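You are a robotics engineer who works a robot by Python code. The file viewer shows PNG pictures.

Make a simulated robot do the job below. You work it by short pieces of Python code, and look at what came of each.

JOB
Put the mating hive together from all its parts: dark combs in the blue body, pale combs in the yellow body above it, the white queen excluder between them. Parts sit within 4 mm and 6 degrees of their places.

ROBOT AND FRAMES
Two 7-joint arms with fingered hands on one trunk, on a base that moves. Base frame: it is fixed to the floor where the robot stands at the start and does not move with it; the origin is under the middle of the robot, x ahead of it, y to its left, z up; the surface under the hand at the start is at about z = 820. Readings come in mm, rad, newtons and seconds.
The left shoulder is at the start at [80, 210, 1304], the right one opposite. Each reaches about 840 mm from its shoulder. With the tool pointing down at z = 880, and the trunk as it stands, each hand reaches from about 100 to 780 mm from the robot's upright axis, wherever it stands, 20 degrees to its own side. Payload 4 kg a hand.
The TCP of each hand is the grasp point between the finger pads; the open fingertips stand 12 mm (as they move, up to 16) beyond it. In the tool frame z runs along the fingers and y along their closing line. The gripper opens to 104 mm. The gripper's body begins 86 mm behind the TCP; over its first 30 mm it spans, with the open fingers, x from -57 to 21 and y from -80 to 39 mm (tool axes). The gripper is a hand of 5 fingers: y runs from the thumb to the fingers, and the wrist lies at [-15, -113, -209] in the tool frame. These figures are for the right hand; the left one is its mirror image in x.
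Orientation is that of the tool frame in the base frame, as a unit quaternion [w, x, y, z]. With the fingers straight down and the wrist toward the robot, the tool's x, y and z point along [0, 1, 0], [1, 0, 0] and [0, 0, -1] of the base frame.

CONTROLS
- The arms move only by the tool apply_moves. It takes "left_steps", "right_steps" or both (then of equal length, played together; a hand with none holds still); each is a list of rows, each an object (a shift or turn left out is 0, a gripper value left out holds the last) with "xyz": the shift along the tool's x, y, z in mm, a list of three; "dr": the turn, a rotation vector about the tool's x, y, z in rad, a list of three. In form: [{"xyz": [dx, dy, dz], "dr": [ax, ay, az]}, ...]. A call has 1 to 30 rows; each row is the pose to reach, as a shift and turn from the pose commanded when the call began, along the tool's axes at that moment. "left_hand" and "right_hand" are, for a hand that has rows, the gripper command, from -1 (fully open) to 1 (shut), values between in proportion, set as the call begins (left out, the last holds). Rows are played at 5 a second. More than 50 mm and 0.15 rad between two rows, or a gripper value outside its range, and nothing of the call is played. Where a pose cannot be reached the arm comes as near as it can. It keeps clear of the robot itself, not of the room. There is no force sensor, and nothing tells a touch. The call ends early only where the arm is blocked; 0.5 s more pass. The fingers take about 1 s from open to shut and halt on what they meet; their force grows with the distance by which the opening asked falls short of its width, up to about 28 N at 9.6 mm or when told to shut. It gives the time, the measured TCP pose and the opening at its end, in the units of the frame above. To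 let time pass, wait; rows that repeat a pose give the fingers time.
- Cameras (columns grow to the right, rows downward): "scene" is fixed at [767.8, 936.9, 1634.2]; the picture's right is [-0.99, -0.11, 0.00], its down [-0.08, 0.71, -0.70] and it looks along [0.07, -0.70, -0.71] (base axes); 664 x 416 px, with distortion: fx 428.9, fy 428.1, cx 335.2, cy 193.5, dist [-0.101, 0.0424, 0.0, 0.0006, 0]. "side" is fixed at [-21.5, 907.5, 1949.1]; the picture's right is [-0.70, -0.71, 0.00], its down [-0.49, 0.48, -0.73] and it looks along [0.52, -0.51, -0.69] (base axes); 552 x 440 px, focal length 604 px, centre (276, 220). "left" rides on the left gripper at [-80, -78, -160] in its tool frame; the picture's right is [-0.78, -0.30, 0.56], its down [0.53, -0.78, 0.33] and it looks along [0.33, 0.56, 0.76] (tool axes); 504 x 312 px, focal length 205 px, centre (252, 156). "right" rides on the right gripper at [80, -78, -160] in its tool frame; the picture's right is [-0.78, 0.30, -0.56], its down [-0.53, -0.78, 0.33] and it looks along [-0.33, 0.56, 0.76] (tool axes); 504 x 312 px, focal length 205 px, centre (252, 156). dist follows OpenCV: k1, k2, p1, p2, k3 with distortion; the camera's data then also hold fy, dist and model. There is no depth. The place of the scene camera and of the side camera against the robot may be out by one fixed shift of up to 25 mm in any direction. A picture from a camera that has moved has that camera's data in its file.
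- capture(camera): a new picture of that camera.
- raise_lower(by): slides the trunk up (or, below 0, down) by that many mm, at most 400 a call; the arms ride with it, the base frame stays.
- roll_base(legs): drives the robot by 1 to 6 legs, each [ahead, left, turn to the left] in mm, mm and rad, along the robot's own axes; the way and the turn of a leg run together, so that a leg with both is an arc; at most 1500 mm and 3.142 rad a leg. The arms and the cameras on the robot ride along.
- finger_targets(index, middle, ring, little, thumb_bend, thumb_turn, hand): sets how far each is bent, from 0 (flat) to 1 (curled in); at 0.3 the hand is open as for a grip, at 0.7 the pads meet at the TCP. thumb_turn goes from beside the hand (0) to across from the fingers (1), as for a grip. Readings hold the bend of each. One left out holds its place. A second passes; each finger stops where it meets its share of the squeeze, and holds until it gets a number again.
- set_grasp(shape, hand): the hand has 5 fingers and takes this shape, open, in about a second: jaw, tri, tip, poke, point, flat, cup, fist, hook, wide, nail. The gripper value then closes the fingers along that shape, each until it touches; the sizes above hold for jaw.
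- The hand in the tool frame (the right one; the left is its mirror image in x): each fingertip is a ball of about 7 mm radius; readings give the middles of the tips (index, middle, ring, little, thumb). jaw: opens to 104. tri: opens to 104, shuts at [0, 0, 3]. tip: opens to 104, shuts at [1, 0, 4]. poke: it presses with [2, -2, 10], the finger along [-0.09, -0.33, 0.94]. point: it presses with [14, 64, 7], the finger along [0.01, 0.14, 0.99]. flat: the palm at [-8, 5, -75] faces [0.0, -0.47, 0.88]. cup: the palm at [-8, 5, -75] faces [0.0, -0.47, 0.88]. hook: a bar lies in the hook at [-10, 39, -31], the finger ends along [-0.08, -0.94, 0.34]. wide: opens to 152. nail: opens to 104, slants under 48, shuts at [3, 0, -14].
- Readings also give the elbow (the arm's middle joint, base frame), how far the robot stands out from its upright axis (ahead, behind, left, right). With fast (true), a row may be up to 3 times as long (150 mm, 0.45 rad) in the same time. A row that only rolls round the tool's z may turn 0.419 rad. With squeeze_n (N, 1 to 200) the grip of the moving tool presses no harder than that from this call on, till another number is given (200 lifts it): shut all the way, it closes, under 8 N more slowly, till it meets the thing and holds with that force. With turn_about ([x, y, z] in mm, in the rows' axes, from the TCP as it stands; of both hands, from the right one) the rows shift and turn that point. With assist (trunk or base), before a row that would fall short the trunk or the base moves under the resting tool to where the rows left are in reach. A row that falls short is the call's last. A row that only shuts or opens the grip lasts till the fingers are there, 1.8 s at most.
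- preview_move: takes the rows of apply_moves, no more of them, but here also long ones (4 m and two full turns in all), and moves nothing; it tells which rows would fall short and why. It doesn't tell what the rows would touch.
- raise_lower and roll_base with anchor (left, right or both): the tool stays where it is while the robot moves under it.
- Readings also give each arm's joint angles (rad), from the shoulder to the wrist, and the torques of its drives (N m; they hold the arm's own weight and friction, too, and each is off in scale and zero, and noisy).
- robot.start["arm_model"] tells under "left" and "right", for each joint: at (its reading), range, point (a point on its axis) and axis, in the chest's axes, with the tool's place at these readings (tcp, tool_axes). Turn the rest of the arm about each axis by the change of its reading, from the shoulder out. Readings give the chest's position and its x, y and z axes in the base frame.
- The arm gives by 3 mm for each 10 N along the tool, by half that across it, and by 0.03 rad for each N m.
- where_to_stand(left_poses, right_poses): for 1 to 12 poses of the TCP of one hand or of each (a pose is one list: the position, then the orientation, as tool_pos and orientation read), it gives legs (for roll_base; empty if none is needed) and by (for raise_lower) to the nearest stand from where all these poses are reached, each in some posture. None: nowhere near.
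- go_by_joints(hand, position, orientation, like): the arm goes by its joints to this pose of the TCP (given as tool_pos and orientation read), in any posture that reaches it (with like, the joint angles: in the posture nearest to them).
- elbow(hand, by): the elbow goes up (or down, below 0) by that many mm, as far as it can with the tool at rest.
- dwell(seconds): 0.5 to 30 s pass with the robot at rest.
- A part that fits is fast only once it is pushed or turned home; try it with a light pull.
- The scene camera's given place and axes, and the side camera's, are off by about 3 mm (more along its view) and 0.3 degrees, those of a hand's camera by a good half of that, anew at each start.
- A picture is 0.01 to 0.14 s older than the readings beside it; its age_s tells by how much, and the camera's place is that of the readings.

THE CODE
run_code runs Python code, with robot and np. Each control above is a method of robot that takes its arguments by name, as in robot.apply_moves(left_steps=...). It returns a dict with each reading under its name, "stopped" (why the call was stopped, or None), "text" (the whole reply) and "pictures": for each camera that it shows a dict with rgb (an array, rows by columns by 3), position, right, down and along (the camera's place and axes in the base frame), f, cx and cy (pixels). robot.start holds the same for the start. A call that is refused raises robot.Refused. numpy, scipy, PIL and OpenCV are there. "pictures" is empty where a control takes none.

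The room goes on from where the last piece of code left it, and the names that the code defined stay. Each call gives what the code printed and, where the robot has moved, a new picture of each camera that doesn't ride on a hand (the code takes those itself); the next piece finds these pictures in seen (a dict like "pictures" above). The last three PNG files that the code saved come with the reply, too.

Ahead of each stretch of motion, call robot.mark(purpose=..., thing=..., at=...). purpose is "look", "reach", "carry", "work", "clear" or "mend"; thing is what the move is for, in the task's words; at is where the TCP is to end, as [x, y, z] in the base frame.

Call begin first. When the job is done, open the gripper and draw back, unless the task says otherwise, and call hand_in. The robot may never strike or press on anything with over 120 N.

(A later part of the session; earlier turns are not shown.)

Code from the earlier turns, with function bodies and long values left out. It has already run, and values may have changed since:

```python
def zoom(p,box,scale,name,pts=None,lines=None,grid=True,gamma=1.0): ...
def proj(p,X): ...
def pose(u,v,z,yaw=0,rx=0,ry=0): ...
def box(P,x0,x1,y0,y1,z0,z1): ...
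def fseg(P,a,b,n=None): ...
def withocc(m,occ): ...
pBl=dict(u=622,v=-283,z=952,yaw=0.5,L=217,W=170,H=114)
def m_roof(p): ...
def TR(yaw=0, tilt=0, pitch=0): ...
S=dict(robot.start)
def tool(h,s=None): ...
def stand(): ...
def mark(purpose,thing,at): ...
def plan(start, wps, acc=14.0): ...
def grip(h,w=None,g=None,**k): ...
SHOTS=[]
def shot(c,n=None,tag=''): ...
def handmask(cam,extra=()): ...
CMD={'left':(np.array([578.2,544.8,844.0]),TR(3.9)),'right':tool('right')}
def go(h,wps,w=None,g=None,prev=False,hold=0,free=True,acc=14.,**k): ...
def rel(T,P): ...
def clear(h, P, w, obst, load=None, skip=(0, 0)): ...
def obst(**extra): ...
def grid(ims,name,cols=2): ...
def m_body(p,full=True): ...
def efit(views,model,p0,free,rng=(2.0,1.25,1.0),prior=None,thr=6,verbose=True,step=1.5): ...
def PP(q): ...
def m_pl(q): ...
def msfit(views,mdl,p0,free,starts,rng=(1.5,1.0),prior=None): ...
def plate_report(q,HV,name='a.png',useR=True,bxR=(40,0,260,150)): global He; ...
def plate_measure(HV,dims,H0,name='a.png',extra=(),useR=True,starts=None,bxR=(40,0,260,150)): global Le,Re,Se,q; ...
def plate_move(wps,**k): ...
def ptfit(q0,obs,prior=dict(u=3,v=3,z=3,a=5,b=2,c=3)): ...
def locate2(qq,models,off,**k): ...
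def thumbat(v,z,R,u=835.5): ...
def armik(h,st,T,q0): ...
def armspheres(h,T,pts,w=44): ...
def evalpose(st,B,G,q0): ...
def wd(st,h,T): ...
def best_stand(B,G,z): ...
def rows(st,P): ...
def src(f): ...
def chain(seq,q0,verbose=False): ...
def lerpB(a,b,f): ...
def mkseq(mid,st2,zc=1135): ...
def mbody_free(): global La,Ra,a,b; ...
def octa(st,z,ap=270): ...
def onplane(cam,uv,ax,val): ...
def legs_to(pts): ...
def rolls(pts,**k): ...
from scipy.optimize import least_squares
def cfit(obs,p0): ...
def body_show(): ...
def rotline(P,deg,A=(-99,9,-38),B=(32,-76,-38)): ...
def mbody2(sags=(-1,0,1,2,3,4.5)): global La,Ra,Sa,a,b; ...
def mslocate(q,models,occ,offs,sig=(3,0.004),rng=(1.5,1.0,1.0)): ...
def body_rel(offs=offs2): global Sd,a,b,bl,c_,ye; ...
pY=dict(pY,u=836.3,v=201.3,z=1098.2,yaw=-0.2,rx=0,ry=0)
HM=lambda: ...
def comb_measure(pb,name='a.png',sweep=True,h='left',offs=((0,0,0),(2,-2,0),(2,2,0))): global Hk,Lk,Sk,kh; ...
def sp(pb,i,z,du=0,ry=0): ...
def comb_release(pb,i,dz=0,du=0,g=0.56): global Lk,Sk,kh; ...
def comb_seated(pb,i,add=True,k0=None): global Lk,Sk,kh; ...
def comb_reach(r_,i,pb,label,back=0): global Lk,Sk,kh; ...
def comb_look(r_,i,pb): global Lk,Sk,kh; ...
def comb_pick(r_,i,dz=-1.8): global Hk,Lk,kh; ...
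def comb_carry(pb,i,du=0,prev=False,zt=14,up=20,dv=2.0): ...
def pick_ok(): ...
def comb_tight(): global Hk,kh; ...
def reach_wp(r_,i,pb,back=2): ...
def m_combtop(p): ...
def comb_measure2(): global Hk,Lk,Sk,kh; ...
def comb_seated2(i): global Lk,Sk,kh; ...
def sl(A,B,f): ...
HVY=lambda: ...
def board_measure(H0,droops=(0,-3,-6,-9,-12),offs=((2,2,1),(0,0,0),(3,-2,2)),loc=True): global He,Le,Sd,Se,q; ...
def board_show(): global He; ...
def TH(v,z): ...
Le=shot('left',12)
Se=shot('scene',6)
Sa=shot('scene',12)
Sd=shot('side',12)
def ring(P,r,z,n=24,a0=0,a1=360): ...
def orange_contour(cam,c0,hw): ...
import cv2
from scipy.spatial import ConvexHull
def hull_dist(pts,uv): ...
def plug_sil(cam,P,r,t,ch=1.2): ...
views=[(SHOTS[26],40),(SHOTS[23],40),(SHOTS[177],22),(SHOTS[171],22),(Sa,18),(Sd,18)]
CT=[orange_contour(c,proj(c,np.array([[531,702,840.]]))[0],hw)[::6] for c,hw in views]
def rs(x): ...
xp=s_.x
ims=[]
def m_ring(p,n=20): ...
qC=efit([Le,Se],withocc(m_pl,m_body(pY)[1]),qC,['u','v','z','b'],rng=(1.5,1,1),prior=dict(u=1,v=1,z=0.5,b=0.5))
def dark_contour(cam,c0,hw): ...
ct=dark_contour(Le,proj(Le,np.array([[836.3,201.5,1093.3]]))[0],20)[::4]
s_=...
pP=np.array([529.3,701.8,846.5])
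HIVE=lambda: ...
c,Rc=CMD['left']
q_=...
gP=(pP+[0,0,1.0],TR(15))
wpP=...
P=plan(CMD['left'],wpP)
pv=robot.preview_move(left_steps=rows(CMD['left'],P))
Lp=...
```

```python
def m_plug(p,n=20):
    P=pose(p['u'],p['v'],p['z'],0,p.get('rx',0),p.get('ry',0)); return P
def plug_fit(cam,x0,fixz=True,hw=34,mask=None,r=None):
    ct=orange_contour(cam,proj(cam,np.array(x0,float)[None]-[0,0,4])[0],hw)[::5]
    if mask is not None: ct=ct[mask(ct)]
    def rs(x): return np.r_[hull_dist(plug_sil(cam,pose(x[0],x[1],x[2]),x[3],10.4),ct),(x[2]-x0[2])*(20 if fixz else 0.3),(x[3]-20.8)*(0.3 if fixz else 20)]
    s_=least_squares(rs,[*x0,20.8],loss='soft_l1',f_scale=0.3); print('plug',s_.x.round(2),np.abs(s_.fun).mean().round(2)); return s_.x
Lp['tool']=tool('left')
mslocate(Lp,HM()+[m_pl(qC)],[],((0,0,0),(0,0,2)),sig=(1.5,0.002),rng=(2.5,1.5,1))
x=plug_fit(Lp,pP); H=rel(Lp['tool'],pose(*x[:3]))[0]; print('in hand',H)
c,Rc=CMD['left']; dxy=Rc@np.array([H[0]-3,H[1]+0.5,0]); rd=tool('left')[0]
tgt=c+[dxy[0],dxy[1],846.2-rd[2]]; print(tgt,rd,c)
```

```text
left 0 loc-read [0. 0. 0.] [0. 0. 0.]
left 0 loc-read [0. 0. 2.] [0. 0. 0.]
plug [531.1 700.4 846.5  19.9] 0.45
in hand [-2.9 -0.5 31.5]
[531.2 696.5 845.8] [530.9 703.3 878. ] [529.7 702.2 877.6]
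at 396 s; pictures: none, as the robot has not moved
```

```python
dxy=Rc@np.array([-5.2,0.2,0]); tgt=c+[dxy[0],dxy[1],846.2-rd[2]]
go('left',[(tgt,Rc,13)],free=False)
Lp=shot('left',12); Lp['tool']=tool('left'); x=plug_fit(Lp,pP+[1.8,-1.4,0],hw=36); print('in hand',rel(Lp['tool'],pose(*x[:3]))[0])
im0=zoom(Lp,(205,140,305,250),8,None,gamma=.8)
if abs(tool('left')[0][2]-846.2)<1.6:
    grip('left',g=1.0,squeeze_n=13)
    Lp=shot('left',12); Lp['tool']=tool('left')
grid([im0,zoom(Lp,(205,140,305,250),8,None,gamma=.8)],'a.png')
```

```text
t=396.9 left [531.9 697.4 844.4] ypr [15.05, 0.08, 0.08] w 62.1 elbow [ 281.6  416.3 1083.2] chest z 1378.2
plug [531.2 700.5 846.5  20.3] 0.61
in hand [ 3.2  0.1 -2.1]
at 397 s; pictures: scene, side, a.png
```

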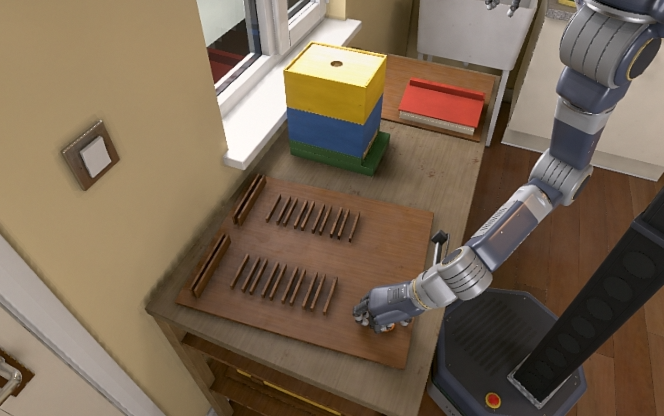

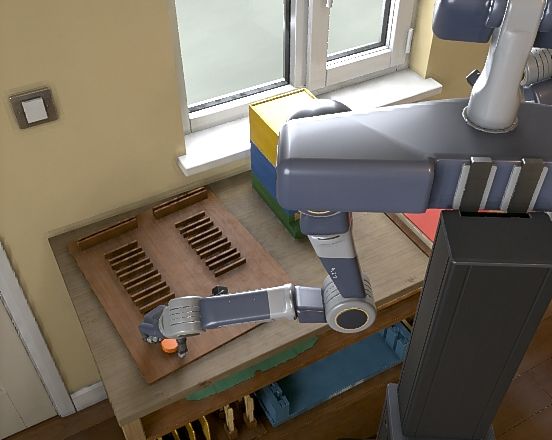

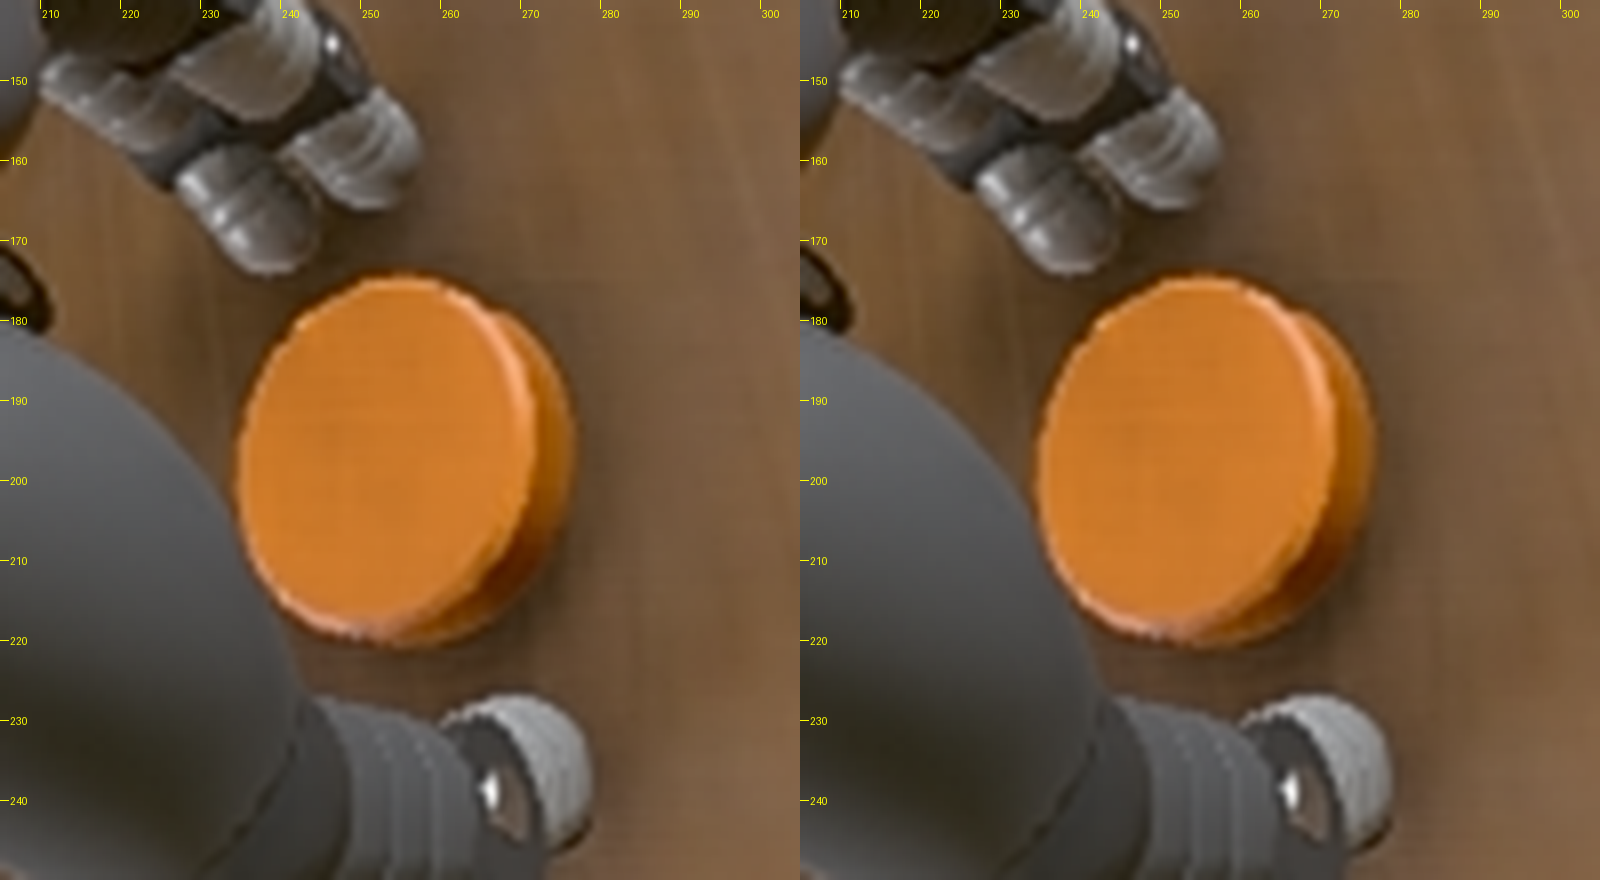

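```python
grip('left',g=1.0,squeeze_n=13)
Lp=shot('left',12); Lp['tool']=tool('left'); Sp=shot('side',8)
grid([zoom(Lp,(205,140,305,250),8,None,gamma=.8),zoom(Sp,(135,310,200,375),12,None,gamma=.8)],'a.png')
```

```text
t=398.4 left [532.1 697.7 844.5] ypr [15.05, 0.08, 0.08] w 37.2 elbow [ 281.6  416.3 1083.2] chest z 1378.2
[[-9.0, 22.1, 4.7], [8.6, 23.4, 3.7], [24.9, -6.9, -55.1], [36.3, -7.7, -62.2], [-0.8, -28.8, 2.5]]
at 398 s; pictures: scene, side, a.png
```

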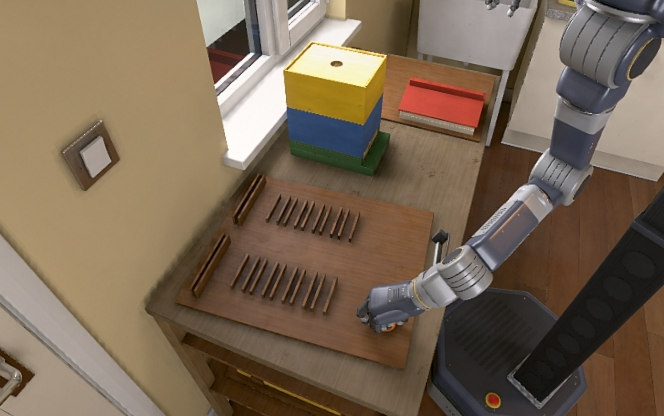

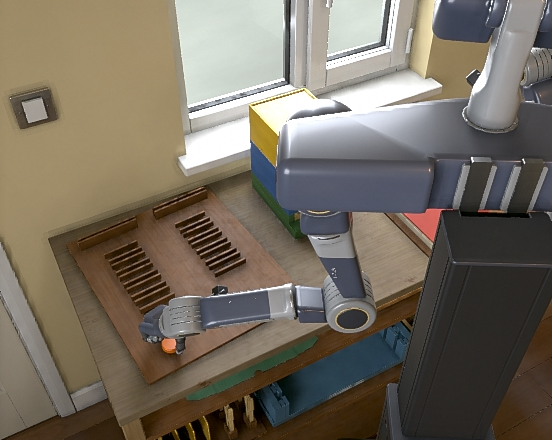

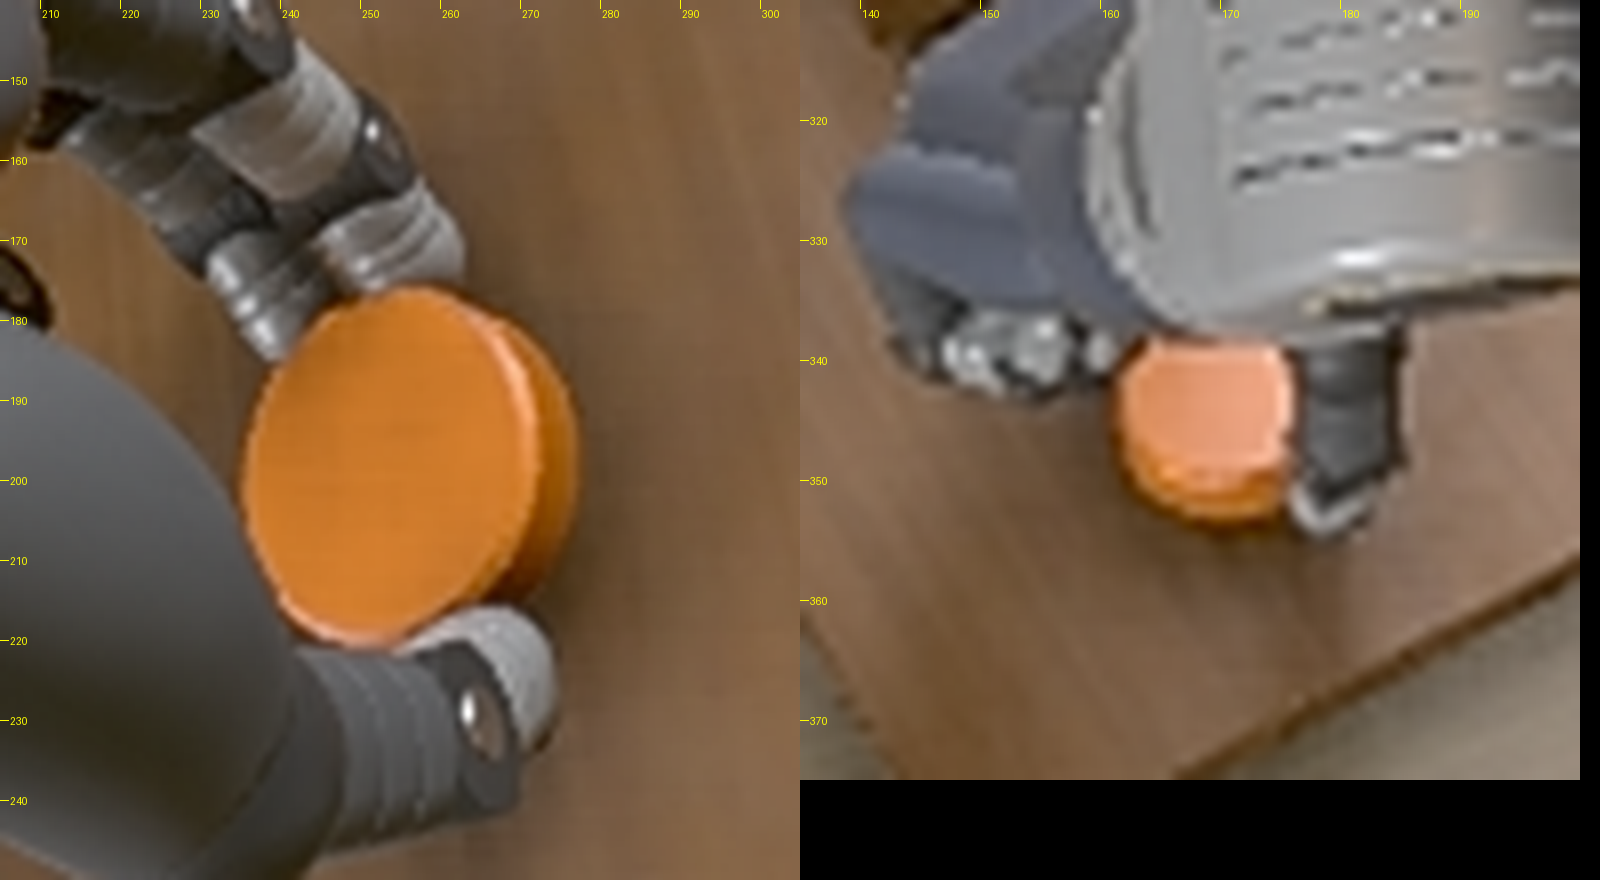

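```python
Hp=np.array([3.0,-0.8,-0.4]); pH=np.array([836.0,200.9,1093.6])
c,Rc=CMD['left']; Rf=TR(-3)
def plugT(z,d=(0,0)): return (np.array([pH[0]+d[0],pH[1]+d[1],z])-Rf@Hp-np.array([0.3,-2.3,1.5]),Rf)
wp=[(c+[0,0,20],Rc,14,6),(c+[10,-10,130],Rc,36,70),(np.array([720,400,1160.]),sl(Rc,Rf,0.7),42,100),(plugT(1158)[0],Rf,38,22),(*plugT(1127),16)]
P=plan(CMD['left'],wp); O=obst(**HIVE()); O.pop('plug'); clear('left',P,40,O,load=[box((Hp,np.eye(3)),-22,22,-22,22,0,19)],skip=(1,0))
pv=robot.preview_move(left_steps=rows(CMD['left'],P)); print(pv['text'])
if 'every row is in reach' in pv['text']:
    mark('carry','plug',plugT(1106)[0]); r=go('left',wp)
    Lp=shot('left',12); Lp['mask']=handmask('left'); Sp=shot('scene',10); Sd=shot('side',8)
    grid([zoom(Lp,(205,140,325,260),7.5,None,gamma=.9),zoom(Sp,(310,25,365,80),16,None,gamma=1)],'a.png'); print(S['left_fingertips'])
```

```text
22 rows; clearance: {('table', 'hand'): (39.0, 1), ('table', 'load'): (34.4, 1), ('yellow', 'load'): (40.5, 17.5), ('crown', 'hand'): (17.3, 21), ('crown', 'load'): (12.7, 21)}
every row is in reach
left fingertips at the last pose, as now bent (base frame): [[877.0, -49.0, 1120.0], [885.0, -33.0, 1120.0], [860.0, -8.0, 1179.0], [863.0, 3.0, 1186.0], [832.0, -24.0, 1121.0]]
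t=403.9 left [ 835.9  197.8 1122.6] ypr [-3.01, -0.03, -0.16] w 34.3 elbow [ 543.5  417.  1185.7] chest z 1378.6
[[-8.2, 21.9, 4.0], [9.0, 22.8, 4.9], [25.4, -3.4, -65.1], [37.1, -6.5, -70.3], [0.8, -26.6, 2.2]]
at 404 s; pictures: scene, side, a.png
```

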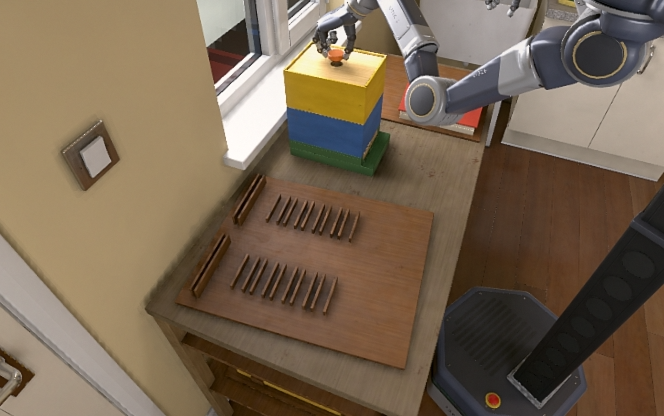

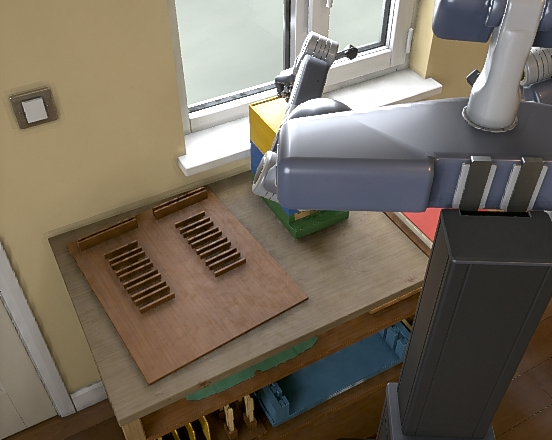

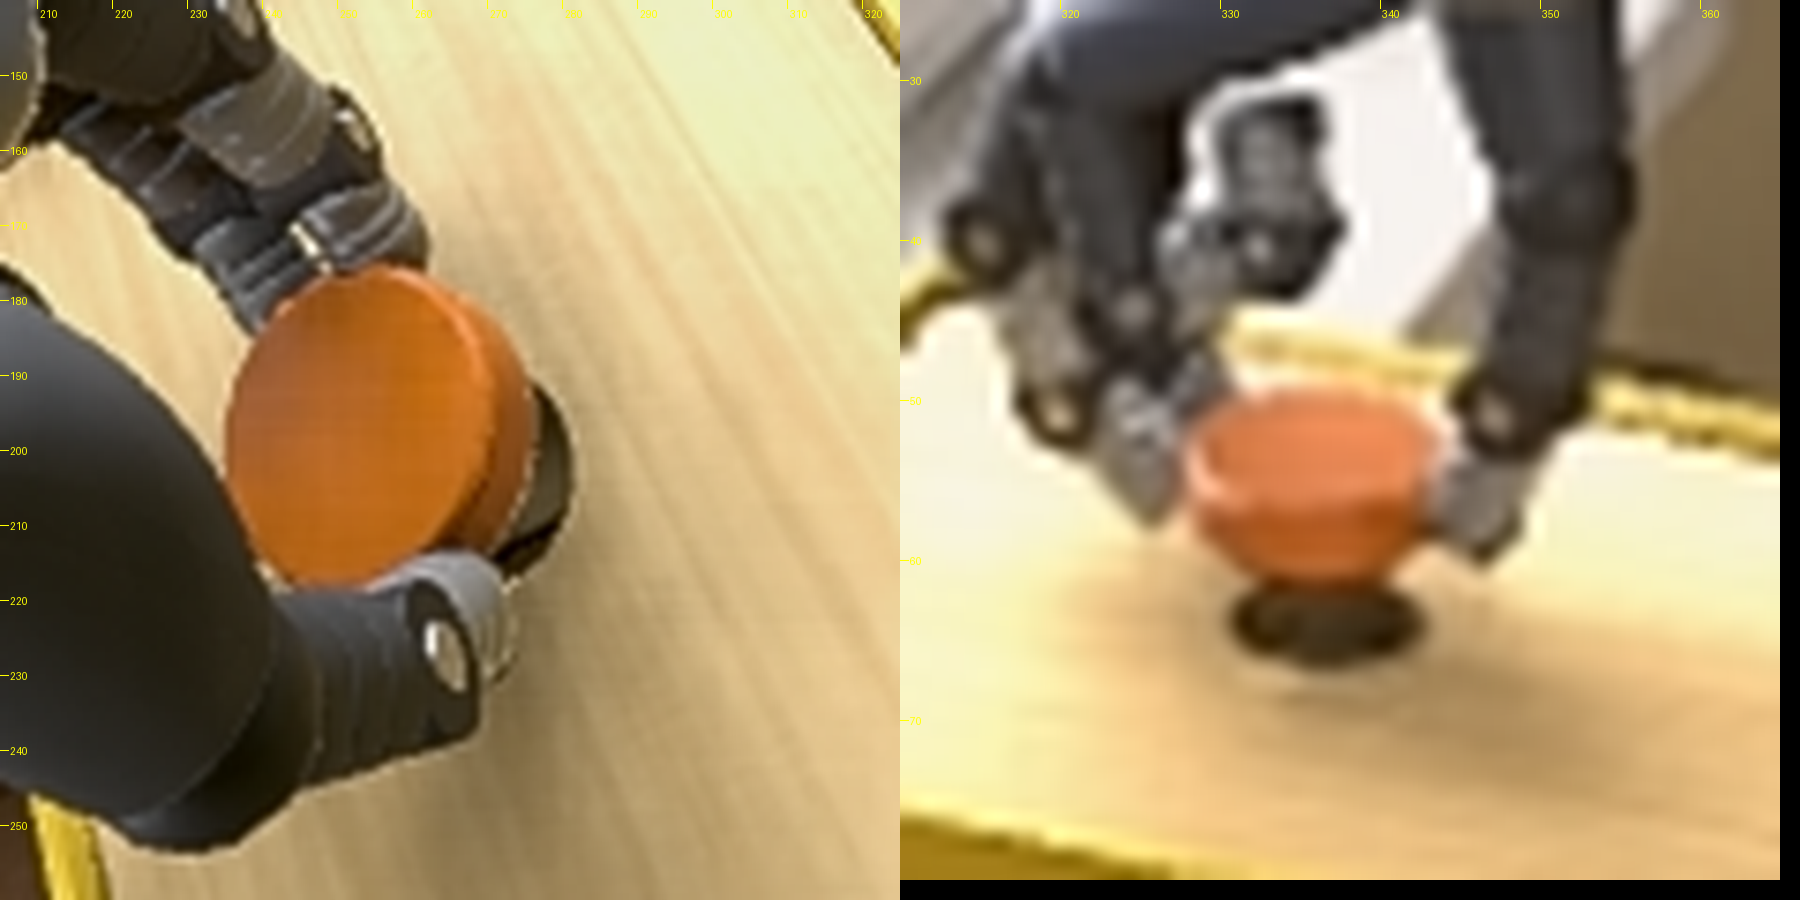

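```python
def m_rings(p,spec,n=24):
    P=pose(p['u'],p['v'],p['z'],0,p.get('rx',0),p.get('ry',0)); out=[]
    for r_,z_,a0,a1 in spec:
        X=ring(P,r_,z_,max(3,int(n*(a1-a0)/360)),a0,a1); out+=[fseg((np.zeros(3),np.eye(3)),X[i],X[i+1]) for i in range(len(X)-1)]
    return out,[]
def plug_measure():
    global pp,ph
    T=tool('left'); p0=T[0]+T[1]@Hp
    Lp['mask']=handmask('left')
    mslocate(Lp,HM()+[m_pl(qC)],[box(pose(*p0),-24,24,-24,24,-19,1)],((0.5,-2.5,1.5),(1.5,-1,2)),sig=(2,0.003),rng=(2.5,1.5,1))
    T=Lp['tool']; p0=T[0]+T[1]@Hp
    ct=orange_contour(Lp,proj(Lp,p0[None]-[0,0,4])[0],34)[::4]
    def sil(x): P=pose(*x[:3]); return proj(Lp,np.r_[ring(P,x[3]-0.8,0,48),ring(P,x[3],-1,48),ring(P,x[3],-3,48)]),proj(Lp,ring(P,x[4],-11,48))
    return p0,ct
p0,ct=plug_measure(); print(p0)
def show_plug(p,hole=pH,name='a.png'):
    P=pose(*p); L=lambda c:[list(proj(c,ring(P,20.8,-0.5,48))),list(proj(c,ring(P,19.8,-11,48))),(list(proj(c,ring(P,14,-18.3,48))),(0,255,0)),(list(proj(c,ring(pose(*hole),15.8,0,48))),(0,255,255))]
    grid([zoom(Lp,(222,165,297,235),12.5,None,gamma=.9,lines=L(Lp)),zoom(Sp,(320,42,352,72),29,None,gamma=1,lines=L(Sp))],name)
show_plug(p0)
```

```text
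left 595 loc-read [ 2.3 -2.6  1.4] [ 0.  -0.1 -0.1]
left 594 loc-read [ 2.3 -2.6  1.4] [ 0.  -0.  -0.1]
[ 837.5  198.2 1124.4]
at 404 s; pictures: a.png
```

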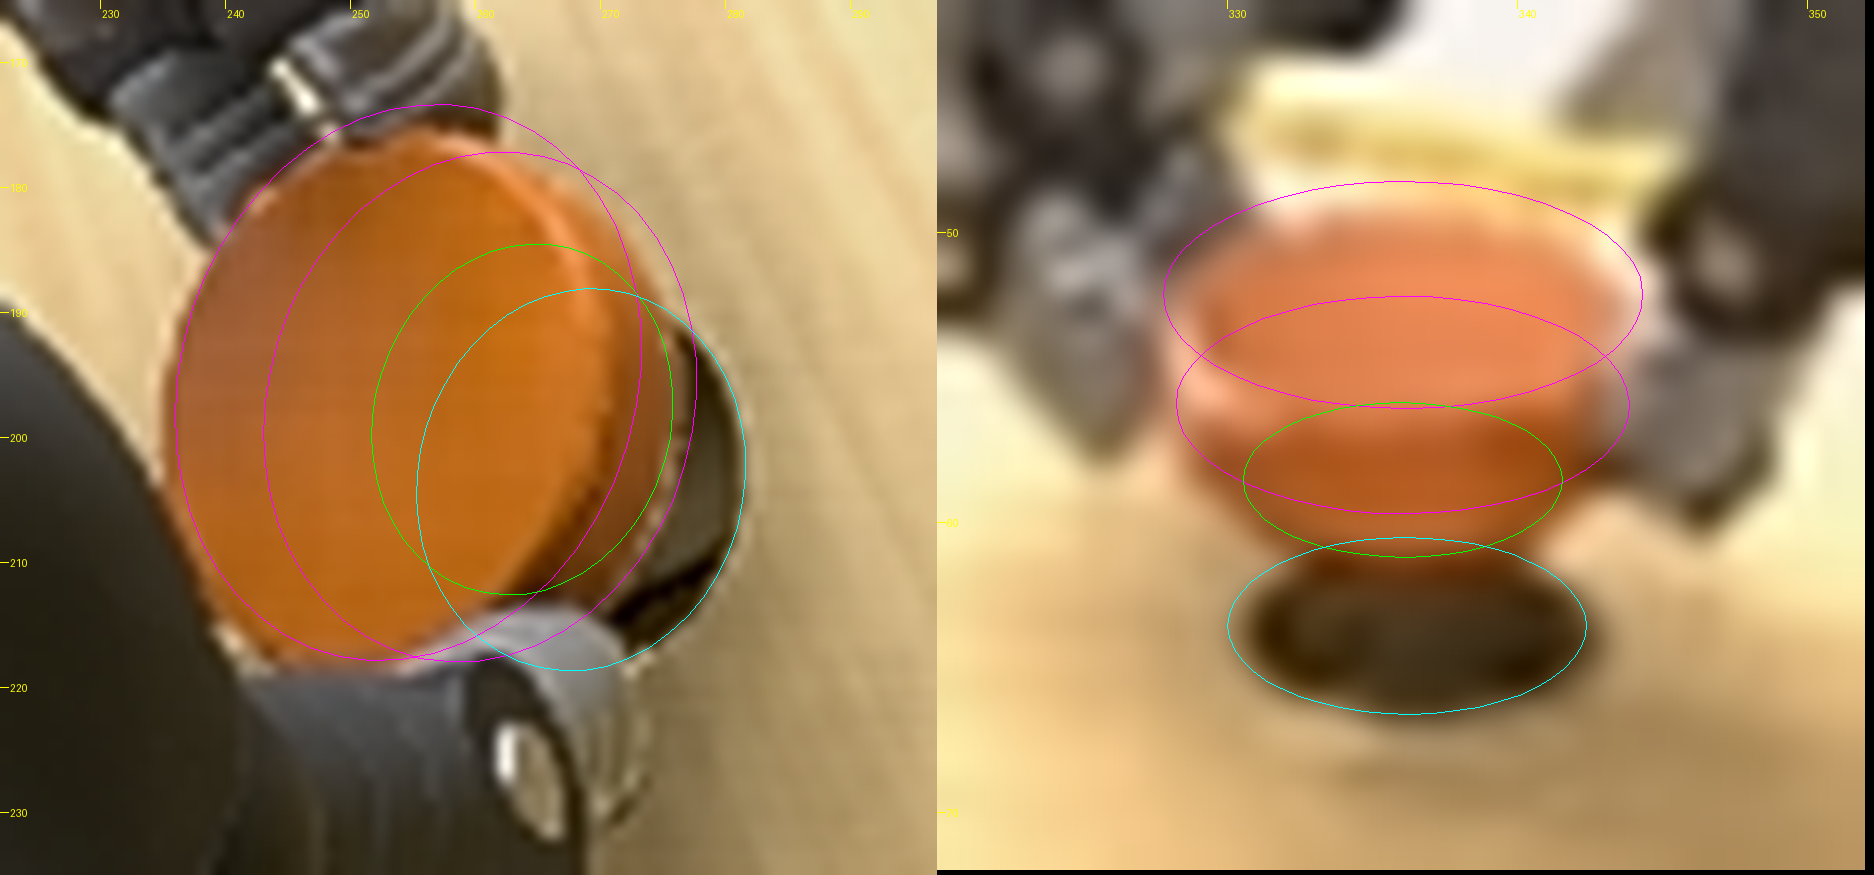

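```python
tl=proj(Lp,p0[None])[0]+[-1.7,1.6]; ts=proj(Sp,p0[None])[0]+[-0.75,0.7]
s_=least_squares(lambda x:np.r_[(proj(Lp,x[None])[0]-tl)/0.4,(proj(Sp,x[None])[0]-ts)/0.35,(x[2]-p0[2])/1.5],p0); p1=s_.x; print(p1,s_.fun.round(1),rel(Lp['tool'],pose(*p1))[0])
show_plug(p1)
```

```text
[ 837.7  200.9 1123.6] [-0.3 -0.3  0.8  0.2 -0.6] [ 5.8 -0.7  0.4]
at 404 s; pictures: a.png
```

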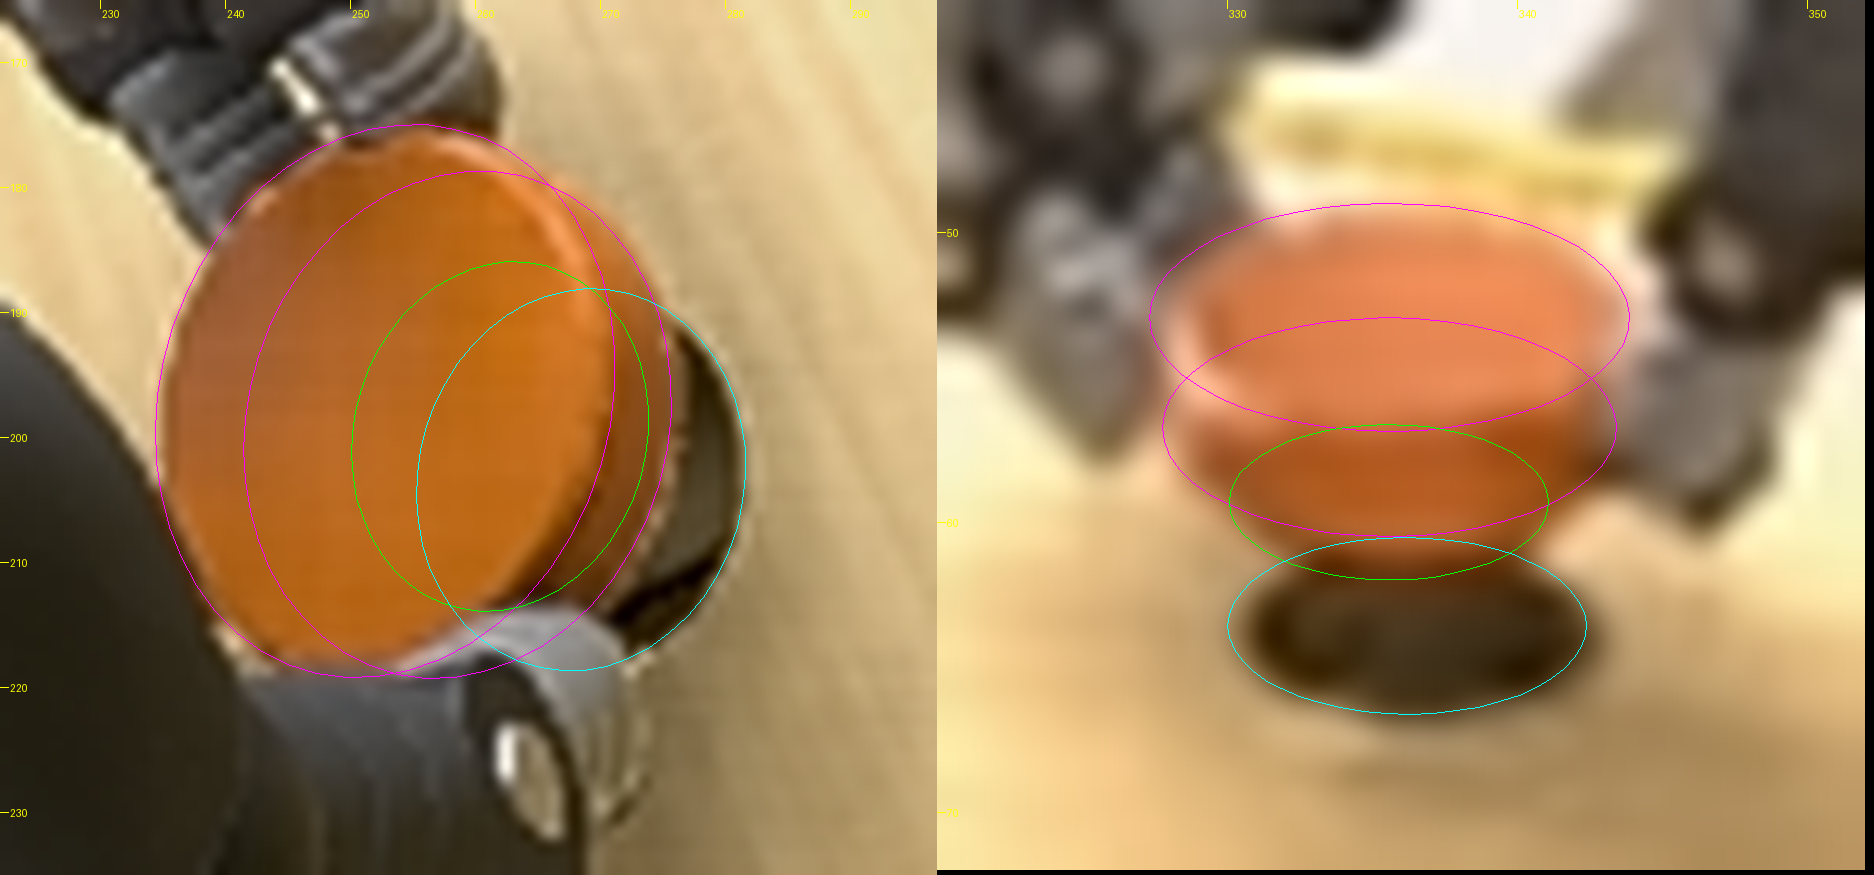

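```python
Hp=rel(Lp['tool'],pose(*p1))[0]
c,Rc=CMD['left']; print(c,tool('left')[0])
go('left',[(c+[-1.6,0,-10.5],Rc,5)],free=False)
Lp=shot('left',12); Sp=shot('scene',10)
p0,ct=plug_measure(); print(p0,S['left_joint torques']); show_plug(p0)
```

```text
[ 836.2  199.6 1124.5] [ 835.9  197.8 1122.6]
t=404.8 left [ 834.3  201.7 1113.2] ypr [-2.85, -0.03, -0.16] w 34.3 elbow [ 541.6  420.2 1178.4] chest z 1378.6
left 603 loc-read [ 1.8 -3.6  1.5] [-0.  0. -0.]
left 461 loc-read [ 2.  -0.5  1.8] [-0.2  0.2  0.1]
[ 835.5  203.9 1114.3] [0.22, 13.42, 2.11, 6.74, -0.45, 0.75, 0.04]
at 405 s; pictures: scene, side, a.png
```

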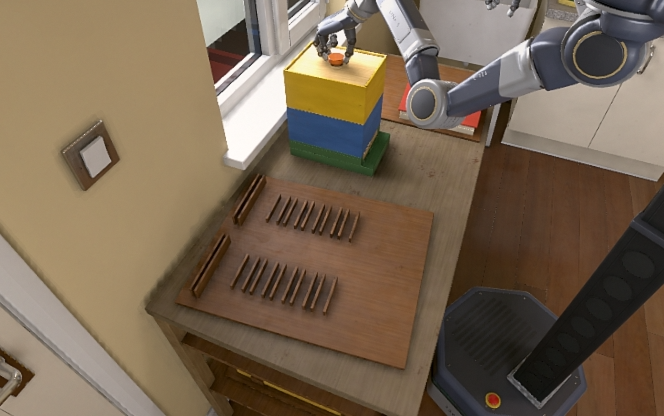

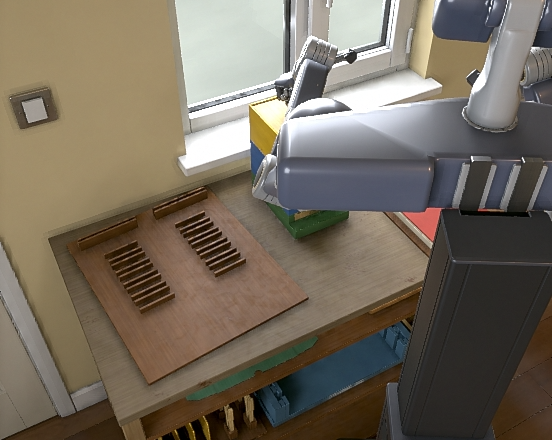

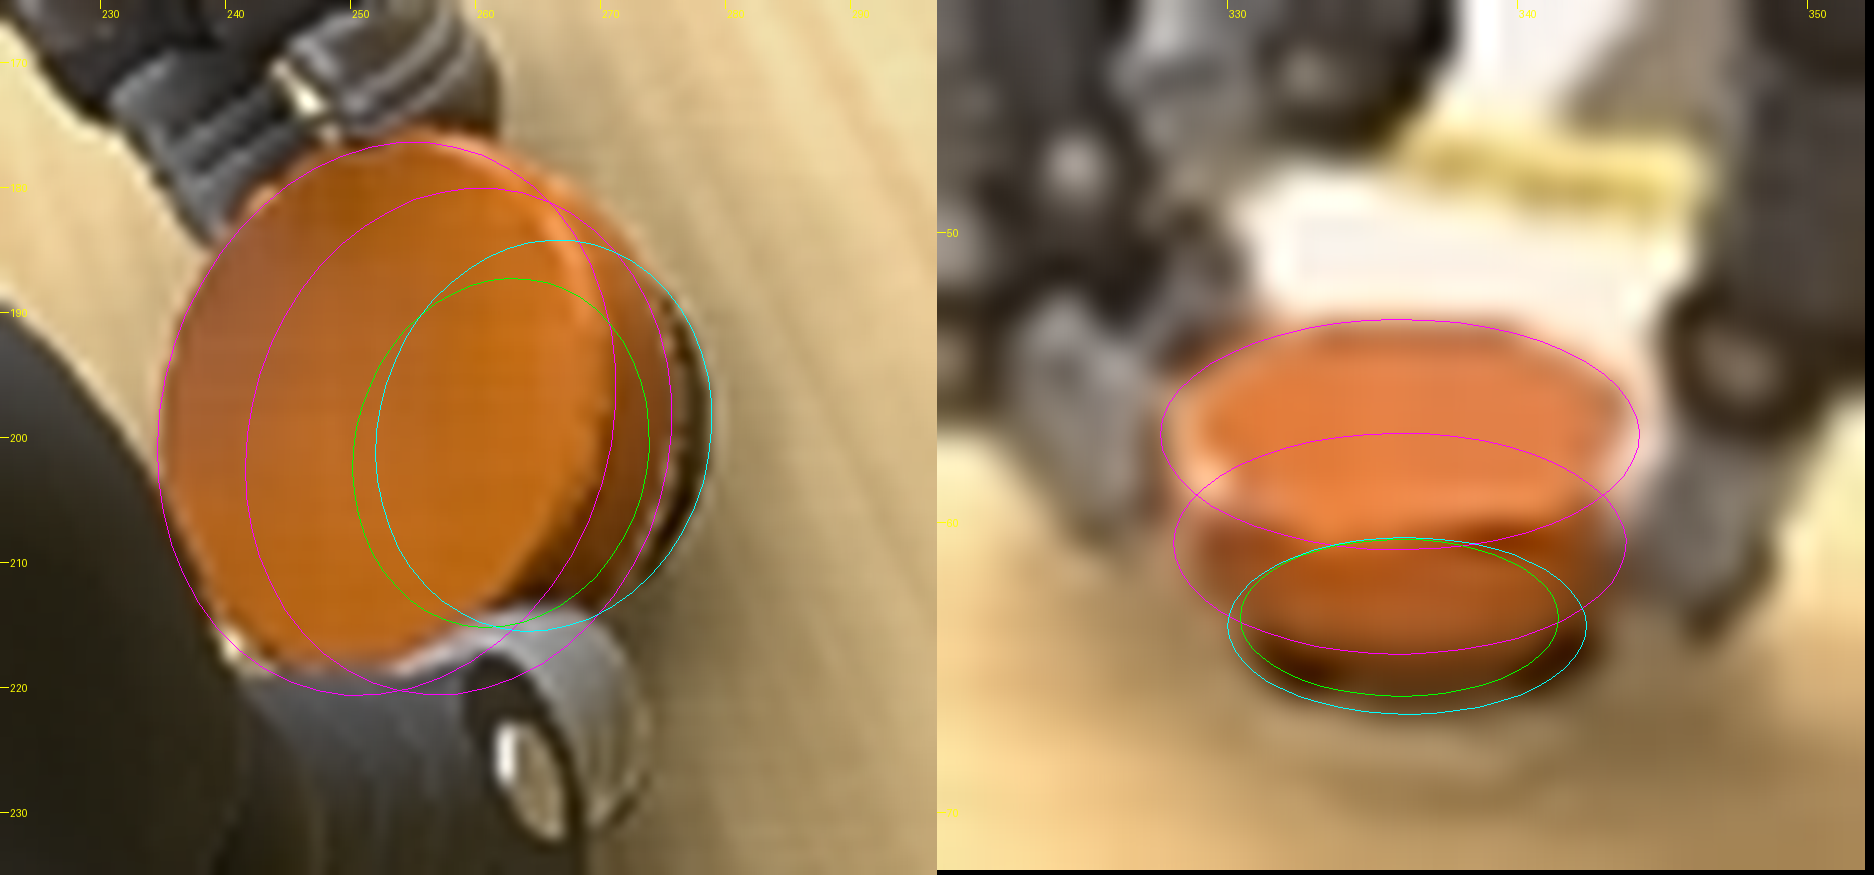

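```python
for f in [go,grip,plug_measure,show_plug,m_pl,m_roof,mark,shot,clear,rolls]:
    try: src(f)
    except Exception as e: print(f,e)
print(tool('left'), CMD['left'])
```

```text
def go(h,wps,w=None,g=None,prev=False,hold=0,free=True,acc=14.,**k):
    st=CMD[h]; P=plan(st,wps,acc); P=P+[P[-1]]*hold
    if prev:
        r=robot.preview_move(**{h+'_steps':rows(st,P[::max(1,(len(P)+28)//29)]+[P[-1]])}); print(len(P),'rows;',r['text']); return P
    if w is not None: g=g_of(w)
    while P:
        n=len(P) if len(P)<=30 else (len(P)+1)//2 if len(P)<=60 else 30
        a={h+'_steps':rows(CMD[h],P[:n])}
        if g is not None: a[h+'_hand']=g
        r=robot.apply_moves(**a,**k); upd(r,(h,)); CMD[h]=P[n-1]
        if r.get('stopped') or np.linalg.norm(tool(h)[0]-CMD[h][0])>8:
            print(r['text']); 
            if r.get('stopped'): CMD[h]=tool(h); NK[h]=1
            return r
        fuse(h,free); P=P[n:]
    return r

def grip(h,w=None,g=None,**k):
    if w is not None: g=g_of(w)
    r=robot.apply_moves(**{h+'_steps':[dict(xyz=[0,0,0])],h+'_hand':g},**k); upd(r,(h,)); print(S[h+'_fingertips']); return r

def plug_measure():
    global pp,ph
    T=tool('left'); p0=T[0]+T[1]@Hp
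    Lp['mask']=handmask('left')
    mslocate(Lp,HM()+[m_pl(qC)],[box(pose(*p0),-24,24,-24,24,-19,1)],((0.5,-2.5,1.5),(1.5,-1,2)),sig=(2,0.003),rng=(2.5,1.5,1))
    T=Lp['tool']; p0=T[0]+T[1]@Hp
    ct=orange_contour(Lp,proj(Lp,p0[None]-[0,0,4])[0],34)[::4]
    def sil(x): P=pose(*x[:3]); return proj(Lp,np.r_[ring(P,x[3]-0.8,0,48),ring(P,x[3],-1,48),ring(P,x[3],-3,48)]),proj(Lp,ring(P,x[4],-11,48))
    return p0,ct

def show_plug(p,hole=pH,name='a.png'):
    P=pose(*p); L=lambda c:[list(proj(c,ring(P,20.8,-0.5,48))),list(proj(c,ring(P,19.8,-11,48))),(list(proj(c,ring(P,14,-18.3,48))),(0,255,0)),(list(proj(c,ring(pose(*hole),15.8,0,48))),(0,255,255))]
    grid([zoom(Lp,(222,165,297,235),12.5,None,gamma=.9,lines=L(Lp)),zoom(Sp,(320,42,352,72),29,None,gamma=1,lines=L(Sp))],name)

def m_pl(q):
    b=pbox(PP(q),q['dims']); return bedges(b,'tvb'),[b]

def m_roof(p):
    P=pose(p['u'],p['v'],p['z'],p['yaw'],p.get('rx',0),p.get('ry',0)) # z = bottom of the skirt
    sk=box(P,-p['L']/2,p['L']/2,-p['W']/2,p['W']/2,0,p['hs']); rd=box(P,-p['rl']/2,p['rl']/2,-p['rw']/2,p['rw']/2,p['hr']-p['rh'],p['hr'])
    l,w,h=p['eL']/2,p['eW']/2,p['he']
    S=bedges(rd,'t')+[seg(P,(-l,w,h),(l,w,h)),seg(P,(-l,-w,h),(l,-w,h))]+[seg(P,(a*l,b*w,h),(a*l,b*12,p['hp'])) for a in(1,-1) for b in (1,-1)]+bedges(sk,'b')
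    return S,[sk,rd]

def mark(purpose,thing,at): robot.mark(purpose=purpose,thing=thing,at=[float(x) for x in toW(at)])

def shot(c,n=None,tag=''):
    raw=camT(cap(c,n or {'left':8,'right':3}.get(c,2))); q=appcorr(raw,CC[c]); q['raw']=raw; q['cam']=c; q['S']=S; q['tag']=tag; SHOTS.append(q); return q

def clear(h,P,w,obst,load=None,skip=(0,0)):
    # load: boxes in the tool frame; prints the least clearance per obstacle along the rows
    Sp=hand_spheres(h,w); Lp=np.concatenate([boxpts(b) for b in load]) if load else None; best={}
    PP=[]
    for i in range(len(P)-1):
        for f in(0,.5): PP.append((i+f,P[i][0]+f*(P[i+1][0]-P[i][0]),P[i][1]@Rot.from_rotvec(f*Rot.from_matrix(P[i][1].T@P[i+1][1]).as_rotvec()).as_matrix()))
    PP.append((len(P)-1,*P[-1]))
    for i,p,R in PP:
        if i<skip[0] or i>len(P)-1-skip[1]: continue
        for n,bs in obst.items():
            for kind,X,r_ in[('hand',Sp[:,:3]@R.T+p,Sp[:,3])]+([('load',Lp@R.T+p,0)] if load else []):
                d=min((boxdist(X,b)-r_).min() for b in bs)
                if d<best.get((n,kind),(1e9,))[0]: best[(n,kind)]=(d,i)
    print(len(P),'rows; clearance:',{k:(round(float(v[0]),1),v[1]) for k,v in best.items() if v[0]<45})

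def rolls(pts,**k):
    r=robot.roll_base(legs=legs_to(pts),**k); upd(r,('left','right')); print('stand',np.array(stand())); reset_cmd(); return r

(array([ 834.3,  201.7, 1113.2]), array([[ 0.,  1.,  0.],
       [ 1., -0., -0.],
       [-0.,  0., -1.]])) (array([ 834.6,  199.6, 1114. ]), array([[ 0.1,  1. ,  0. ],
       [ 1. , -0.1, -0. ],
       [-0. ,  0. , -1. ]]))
at 405 s; pictures: none, as the robot has not moved
```

```python
mark('carry','orange plug',(834.3,199.7,1107))
p,R=CMD['left']
r=go('left',[(p+[-0.3,-2.0,-0.8],R,20,0)])
print(tool('left')[0],CMD['left'][0])
Lp=shot('left',12); Sp=shot('scene',10); p0,ct=plug_measure(); print(p0); show_plug(p0)
```

```text
t=405.3 left [ 833.7  198.9 1112.9] ypr [-3.01, -0.03, -0.16] w 34.3 elbow [ 540.4  419.7 1183.4] chest z 1378.6
[ 833.7  198.9 1112.9] [ 834.2  197.9 1113.1]
left 603 loc-read [ 2.  -1.2  1.2] [0.  0.1 0. ]
left 603 loc-read [ 2.  -1.2  1.2] [0.  0.1 0.1]
[ 835.2  203.5 1113.6]
at 405 s; pictures: scene, side, a.png
```

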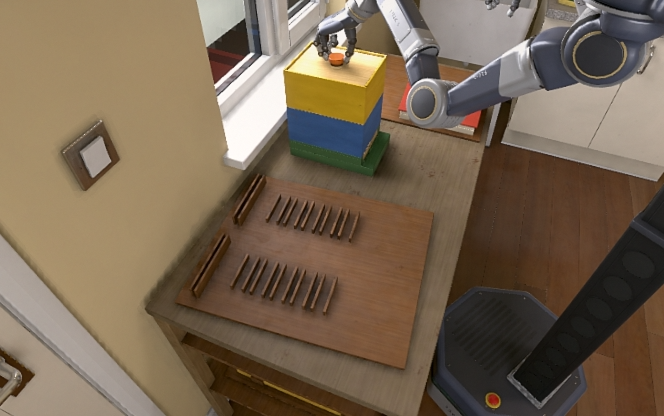

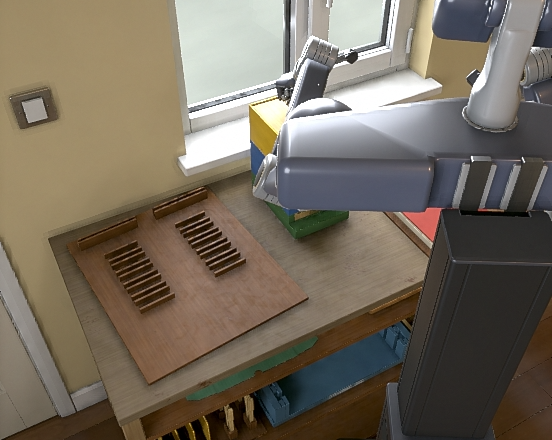

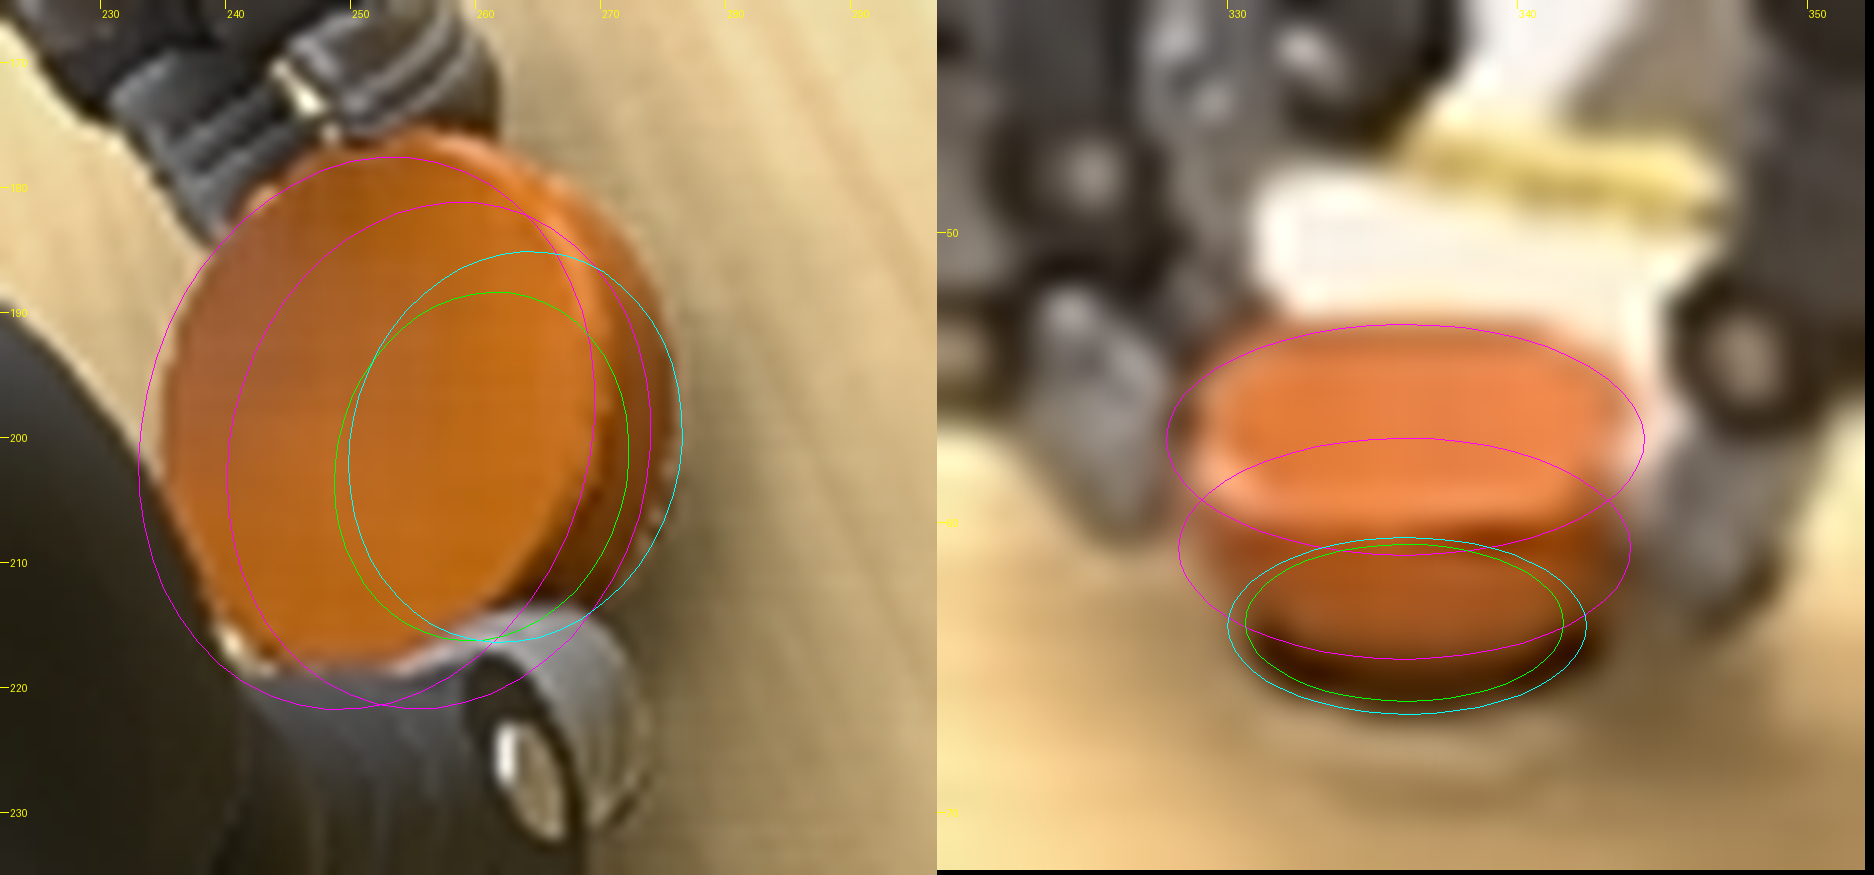

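```python
Ls=[q for q in SHOTS if q['cam']=='left'][-3:]; Ss=[q for q in SHOTS if q['cam']=='scene'][-3:]
for q in Ls: print(q['S']['left_tool_pos'] if 'left_tool_pos' in q['S'] else None, q.get('tool',[0])[0])
grid([zoom(q,(222,165,297,235),8,None,gamma=.9) for q in Ls],'a.png')
grid([zoom(q,(320,42,352,72),19,None,gamma=1) for q in Ss],'b.png')
print(Hp); print([k for k in S.keys()])
```

```text
[858.2, -35.8, 1122.6] [ 838.2  195.1 1124. ]
[857.7, -31.6, 1113.2] [ 836.   198.1 1114.7]
[856.4, -34.1, 1112.9] [ 835.7  197.7 1114.1]
[ 5.8 -0.7  0.4]
['stopped', 'text', 'time_s', 'left_tool_pos', 'left_orientation', 'left_width', 'left_shape', 'left_bend', 'left_fingertips', 'left_joint angles', 'left_joint torques', 'left_elbow', 'right_tool_pos', 'right_orientation', 'right_width', 'right_shape', 'right_bend', 'right_fingertips', 'right_joint angles', 'right_joint torques', 'right_elbow', 'trunk travel left (down, up)', 'robot x, y, heading', 'stands out', 'chest position', 'chest axes', 'pictures', 'arm_model', "left joints allow a turn about the tool's z of", "right joints allow a turn about the tool's z of", 'stopped in leg 1']
at 405 s; pictures: a.png, b.png
```

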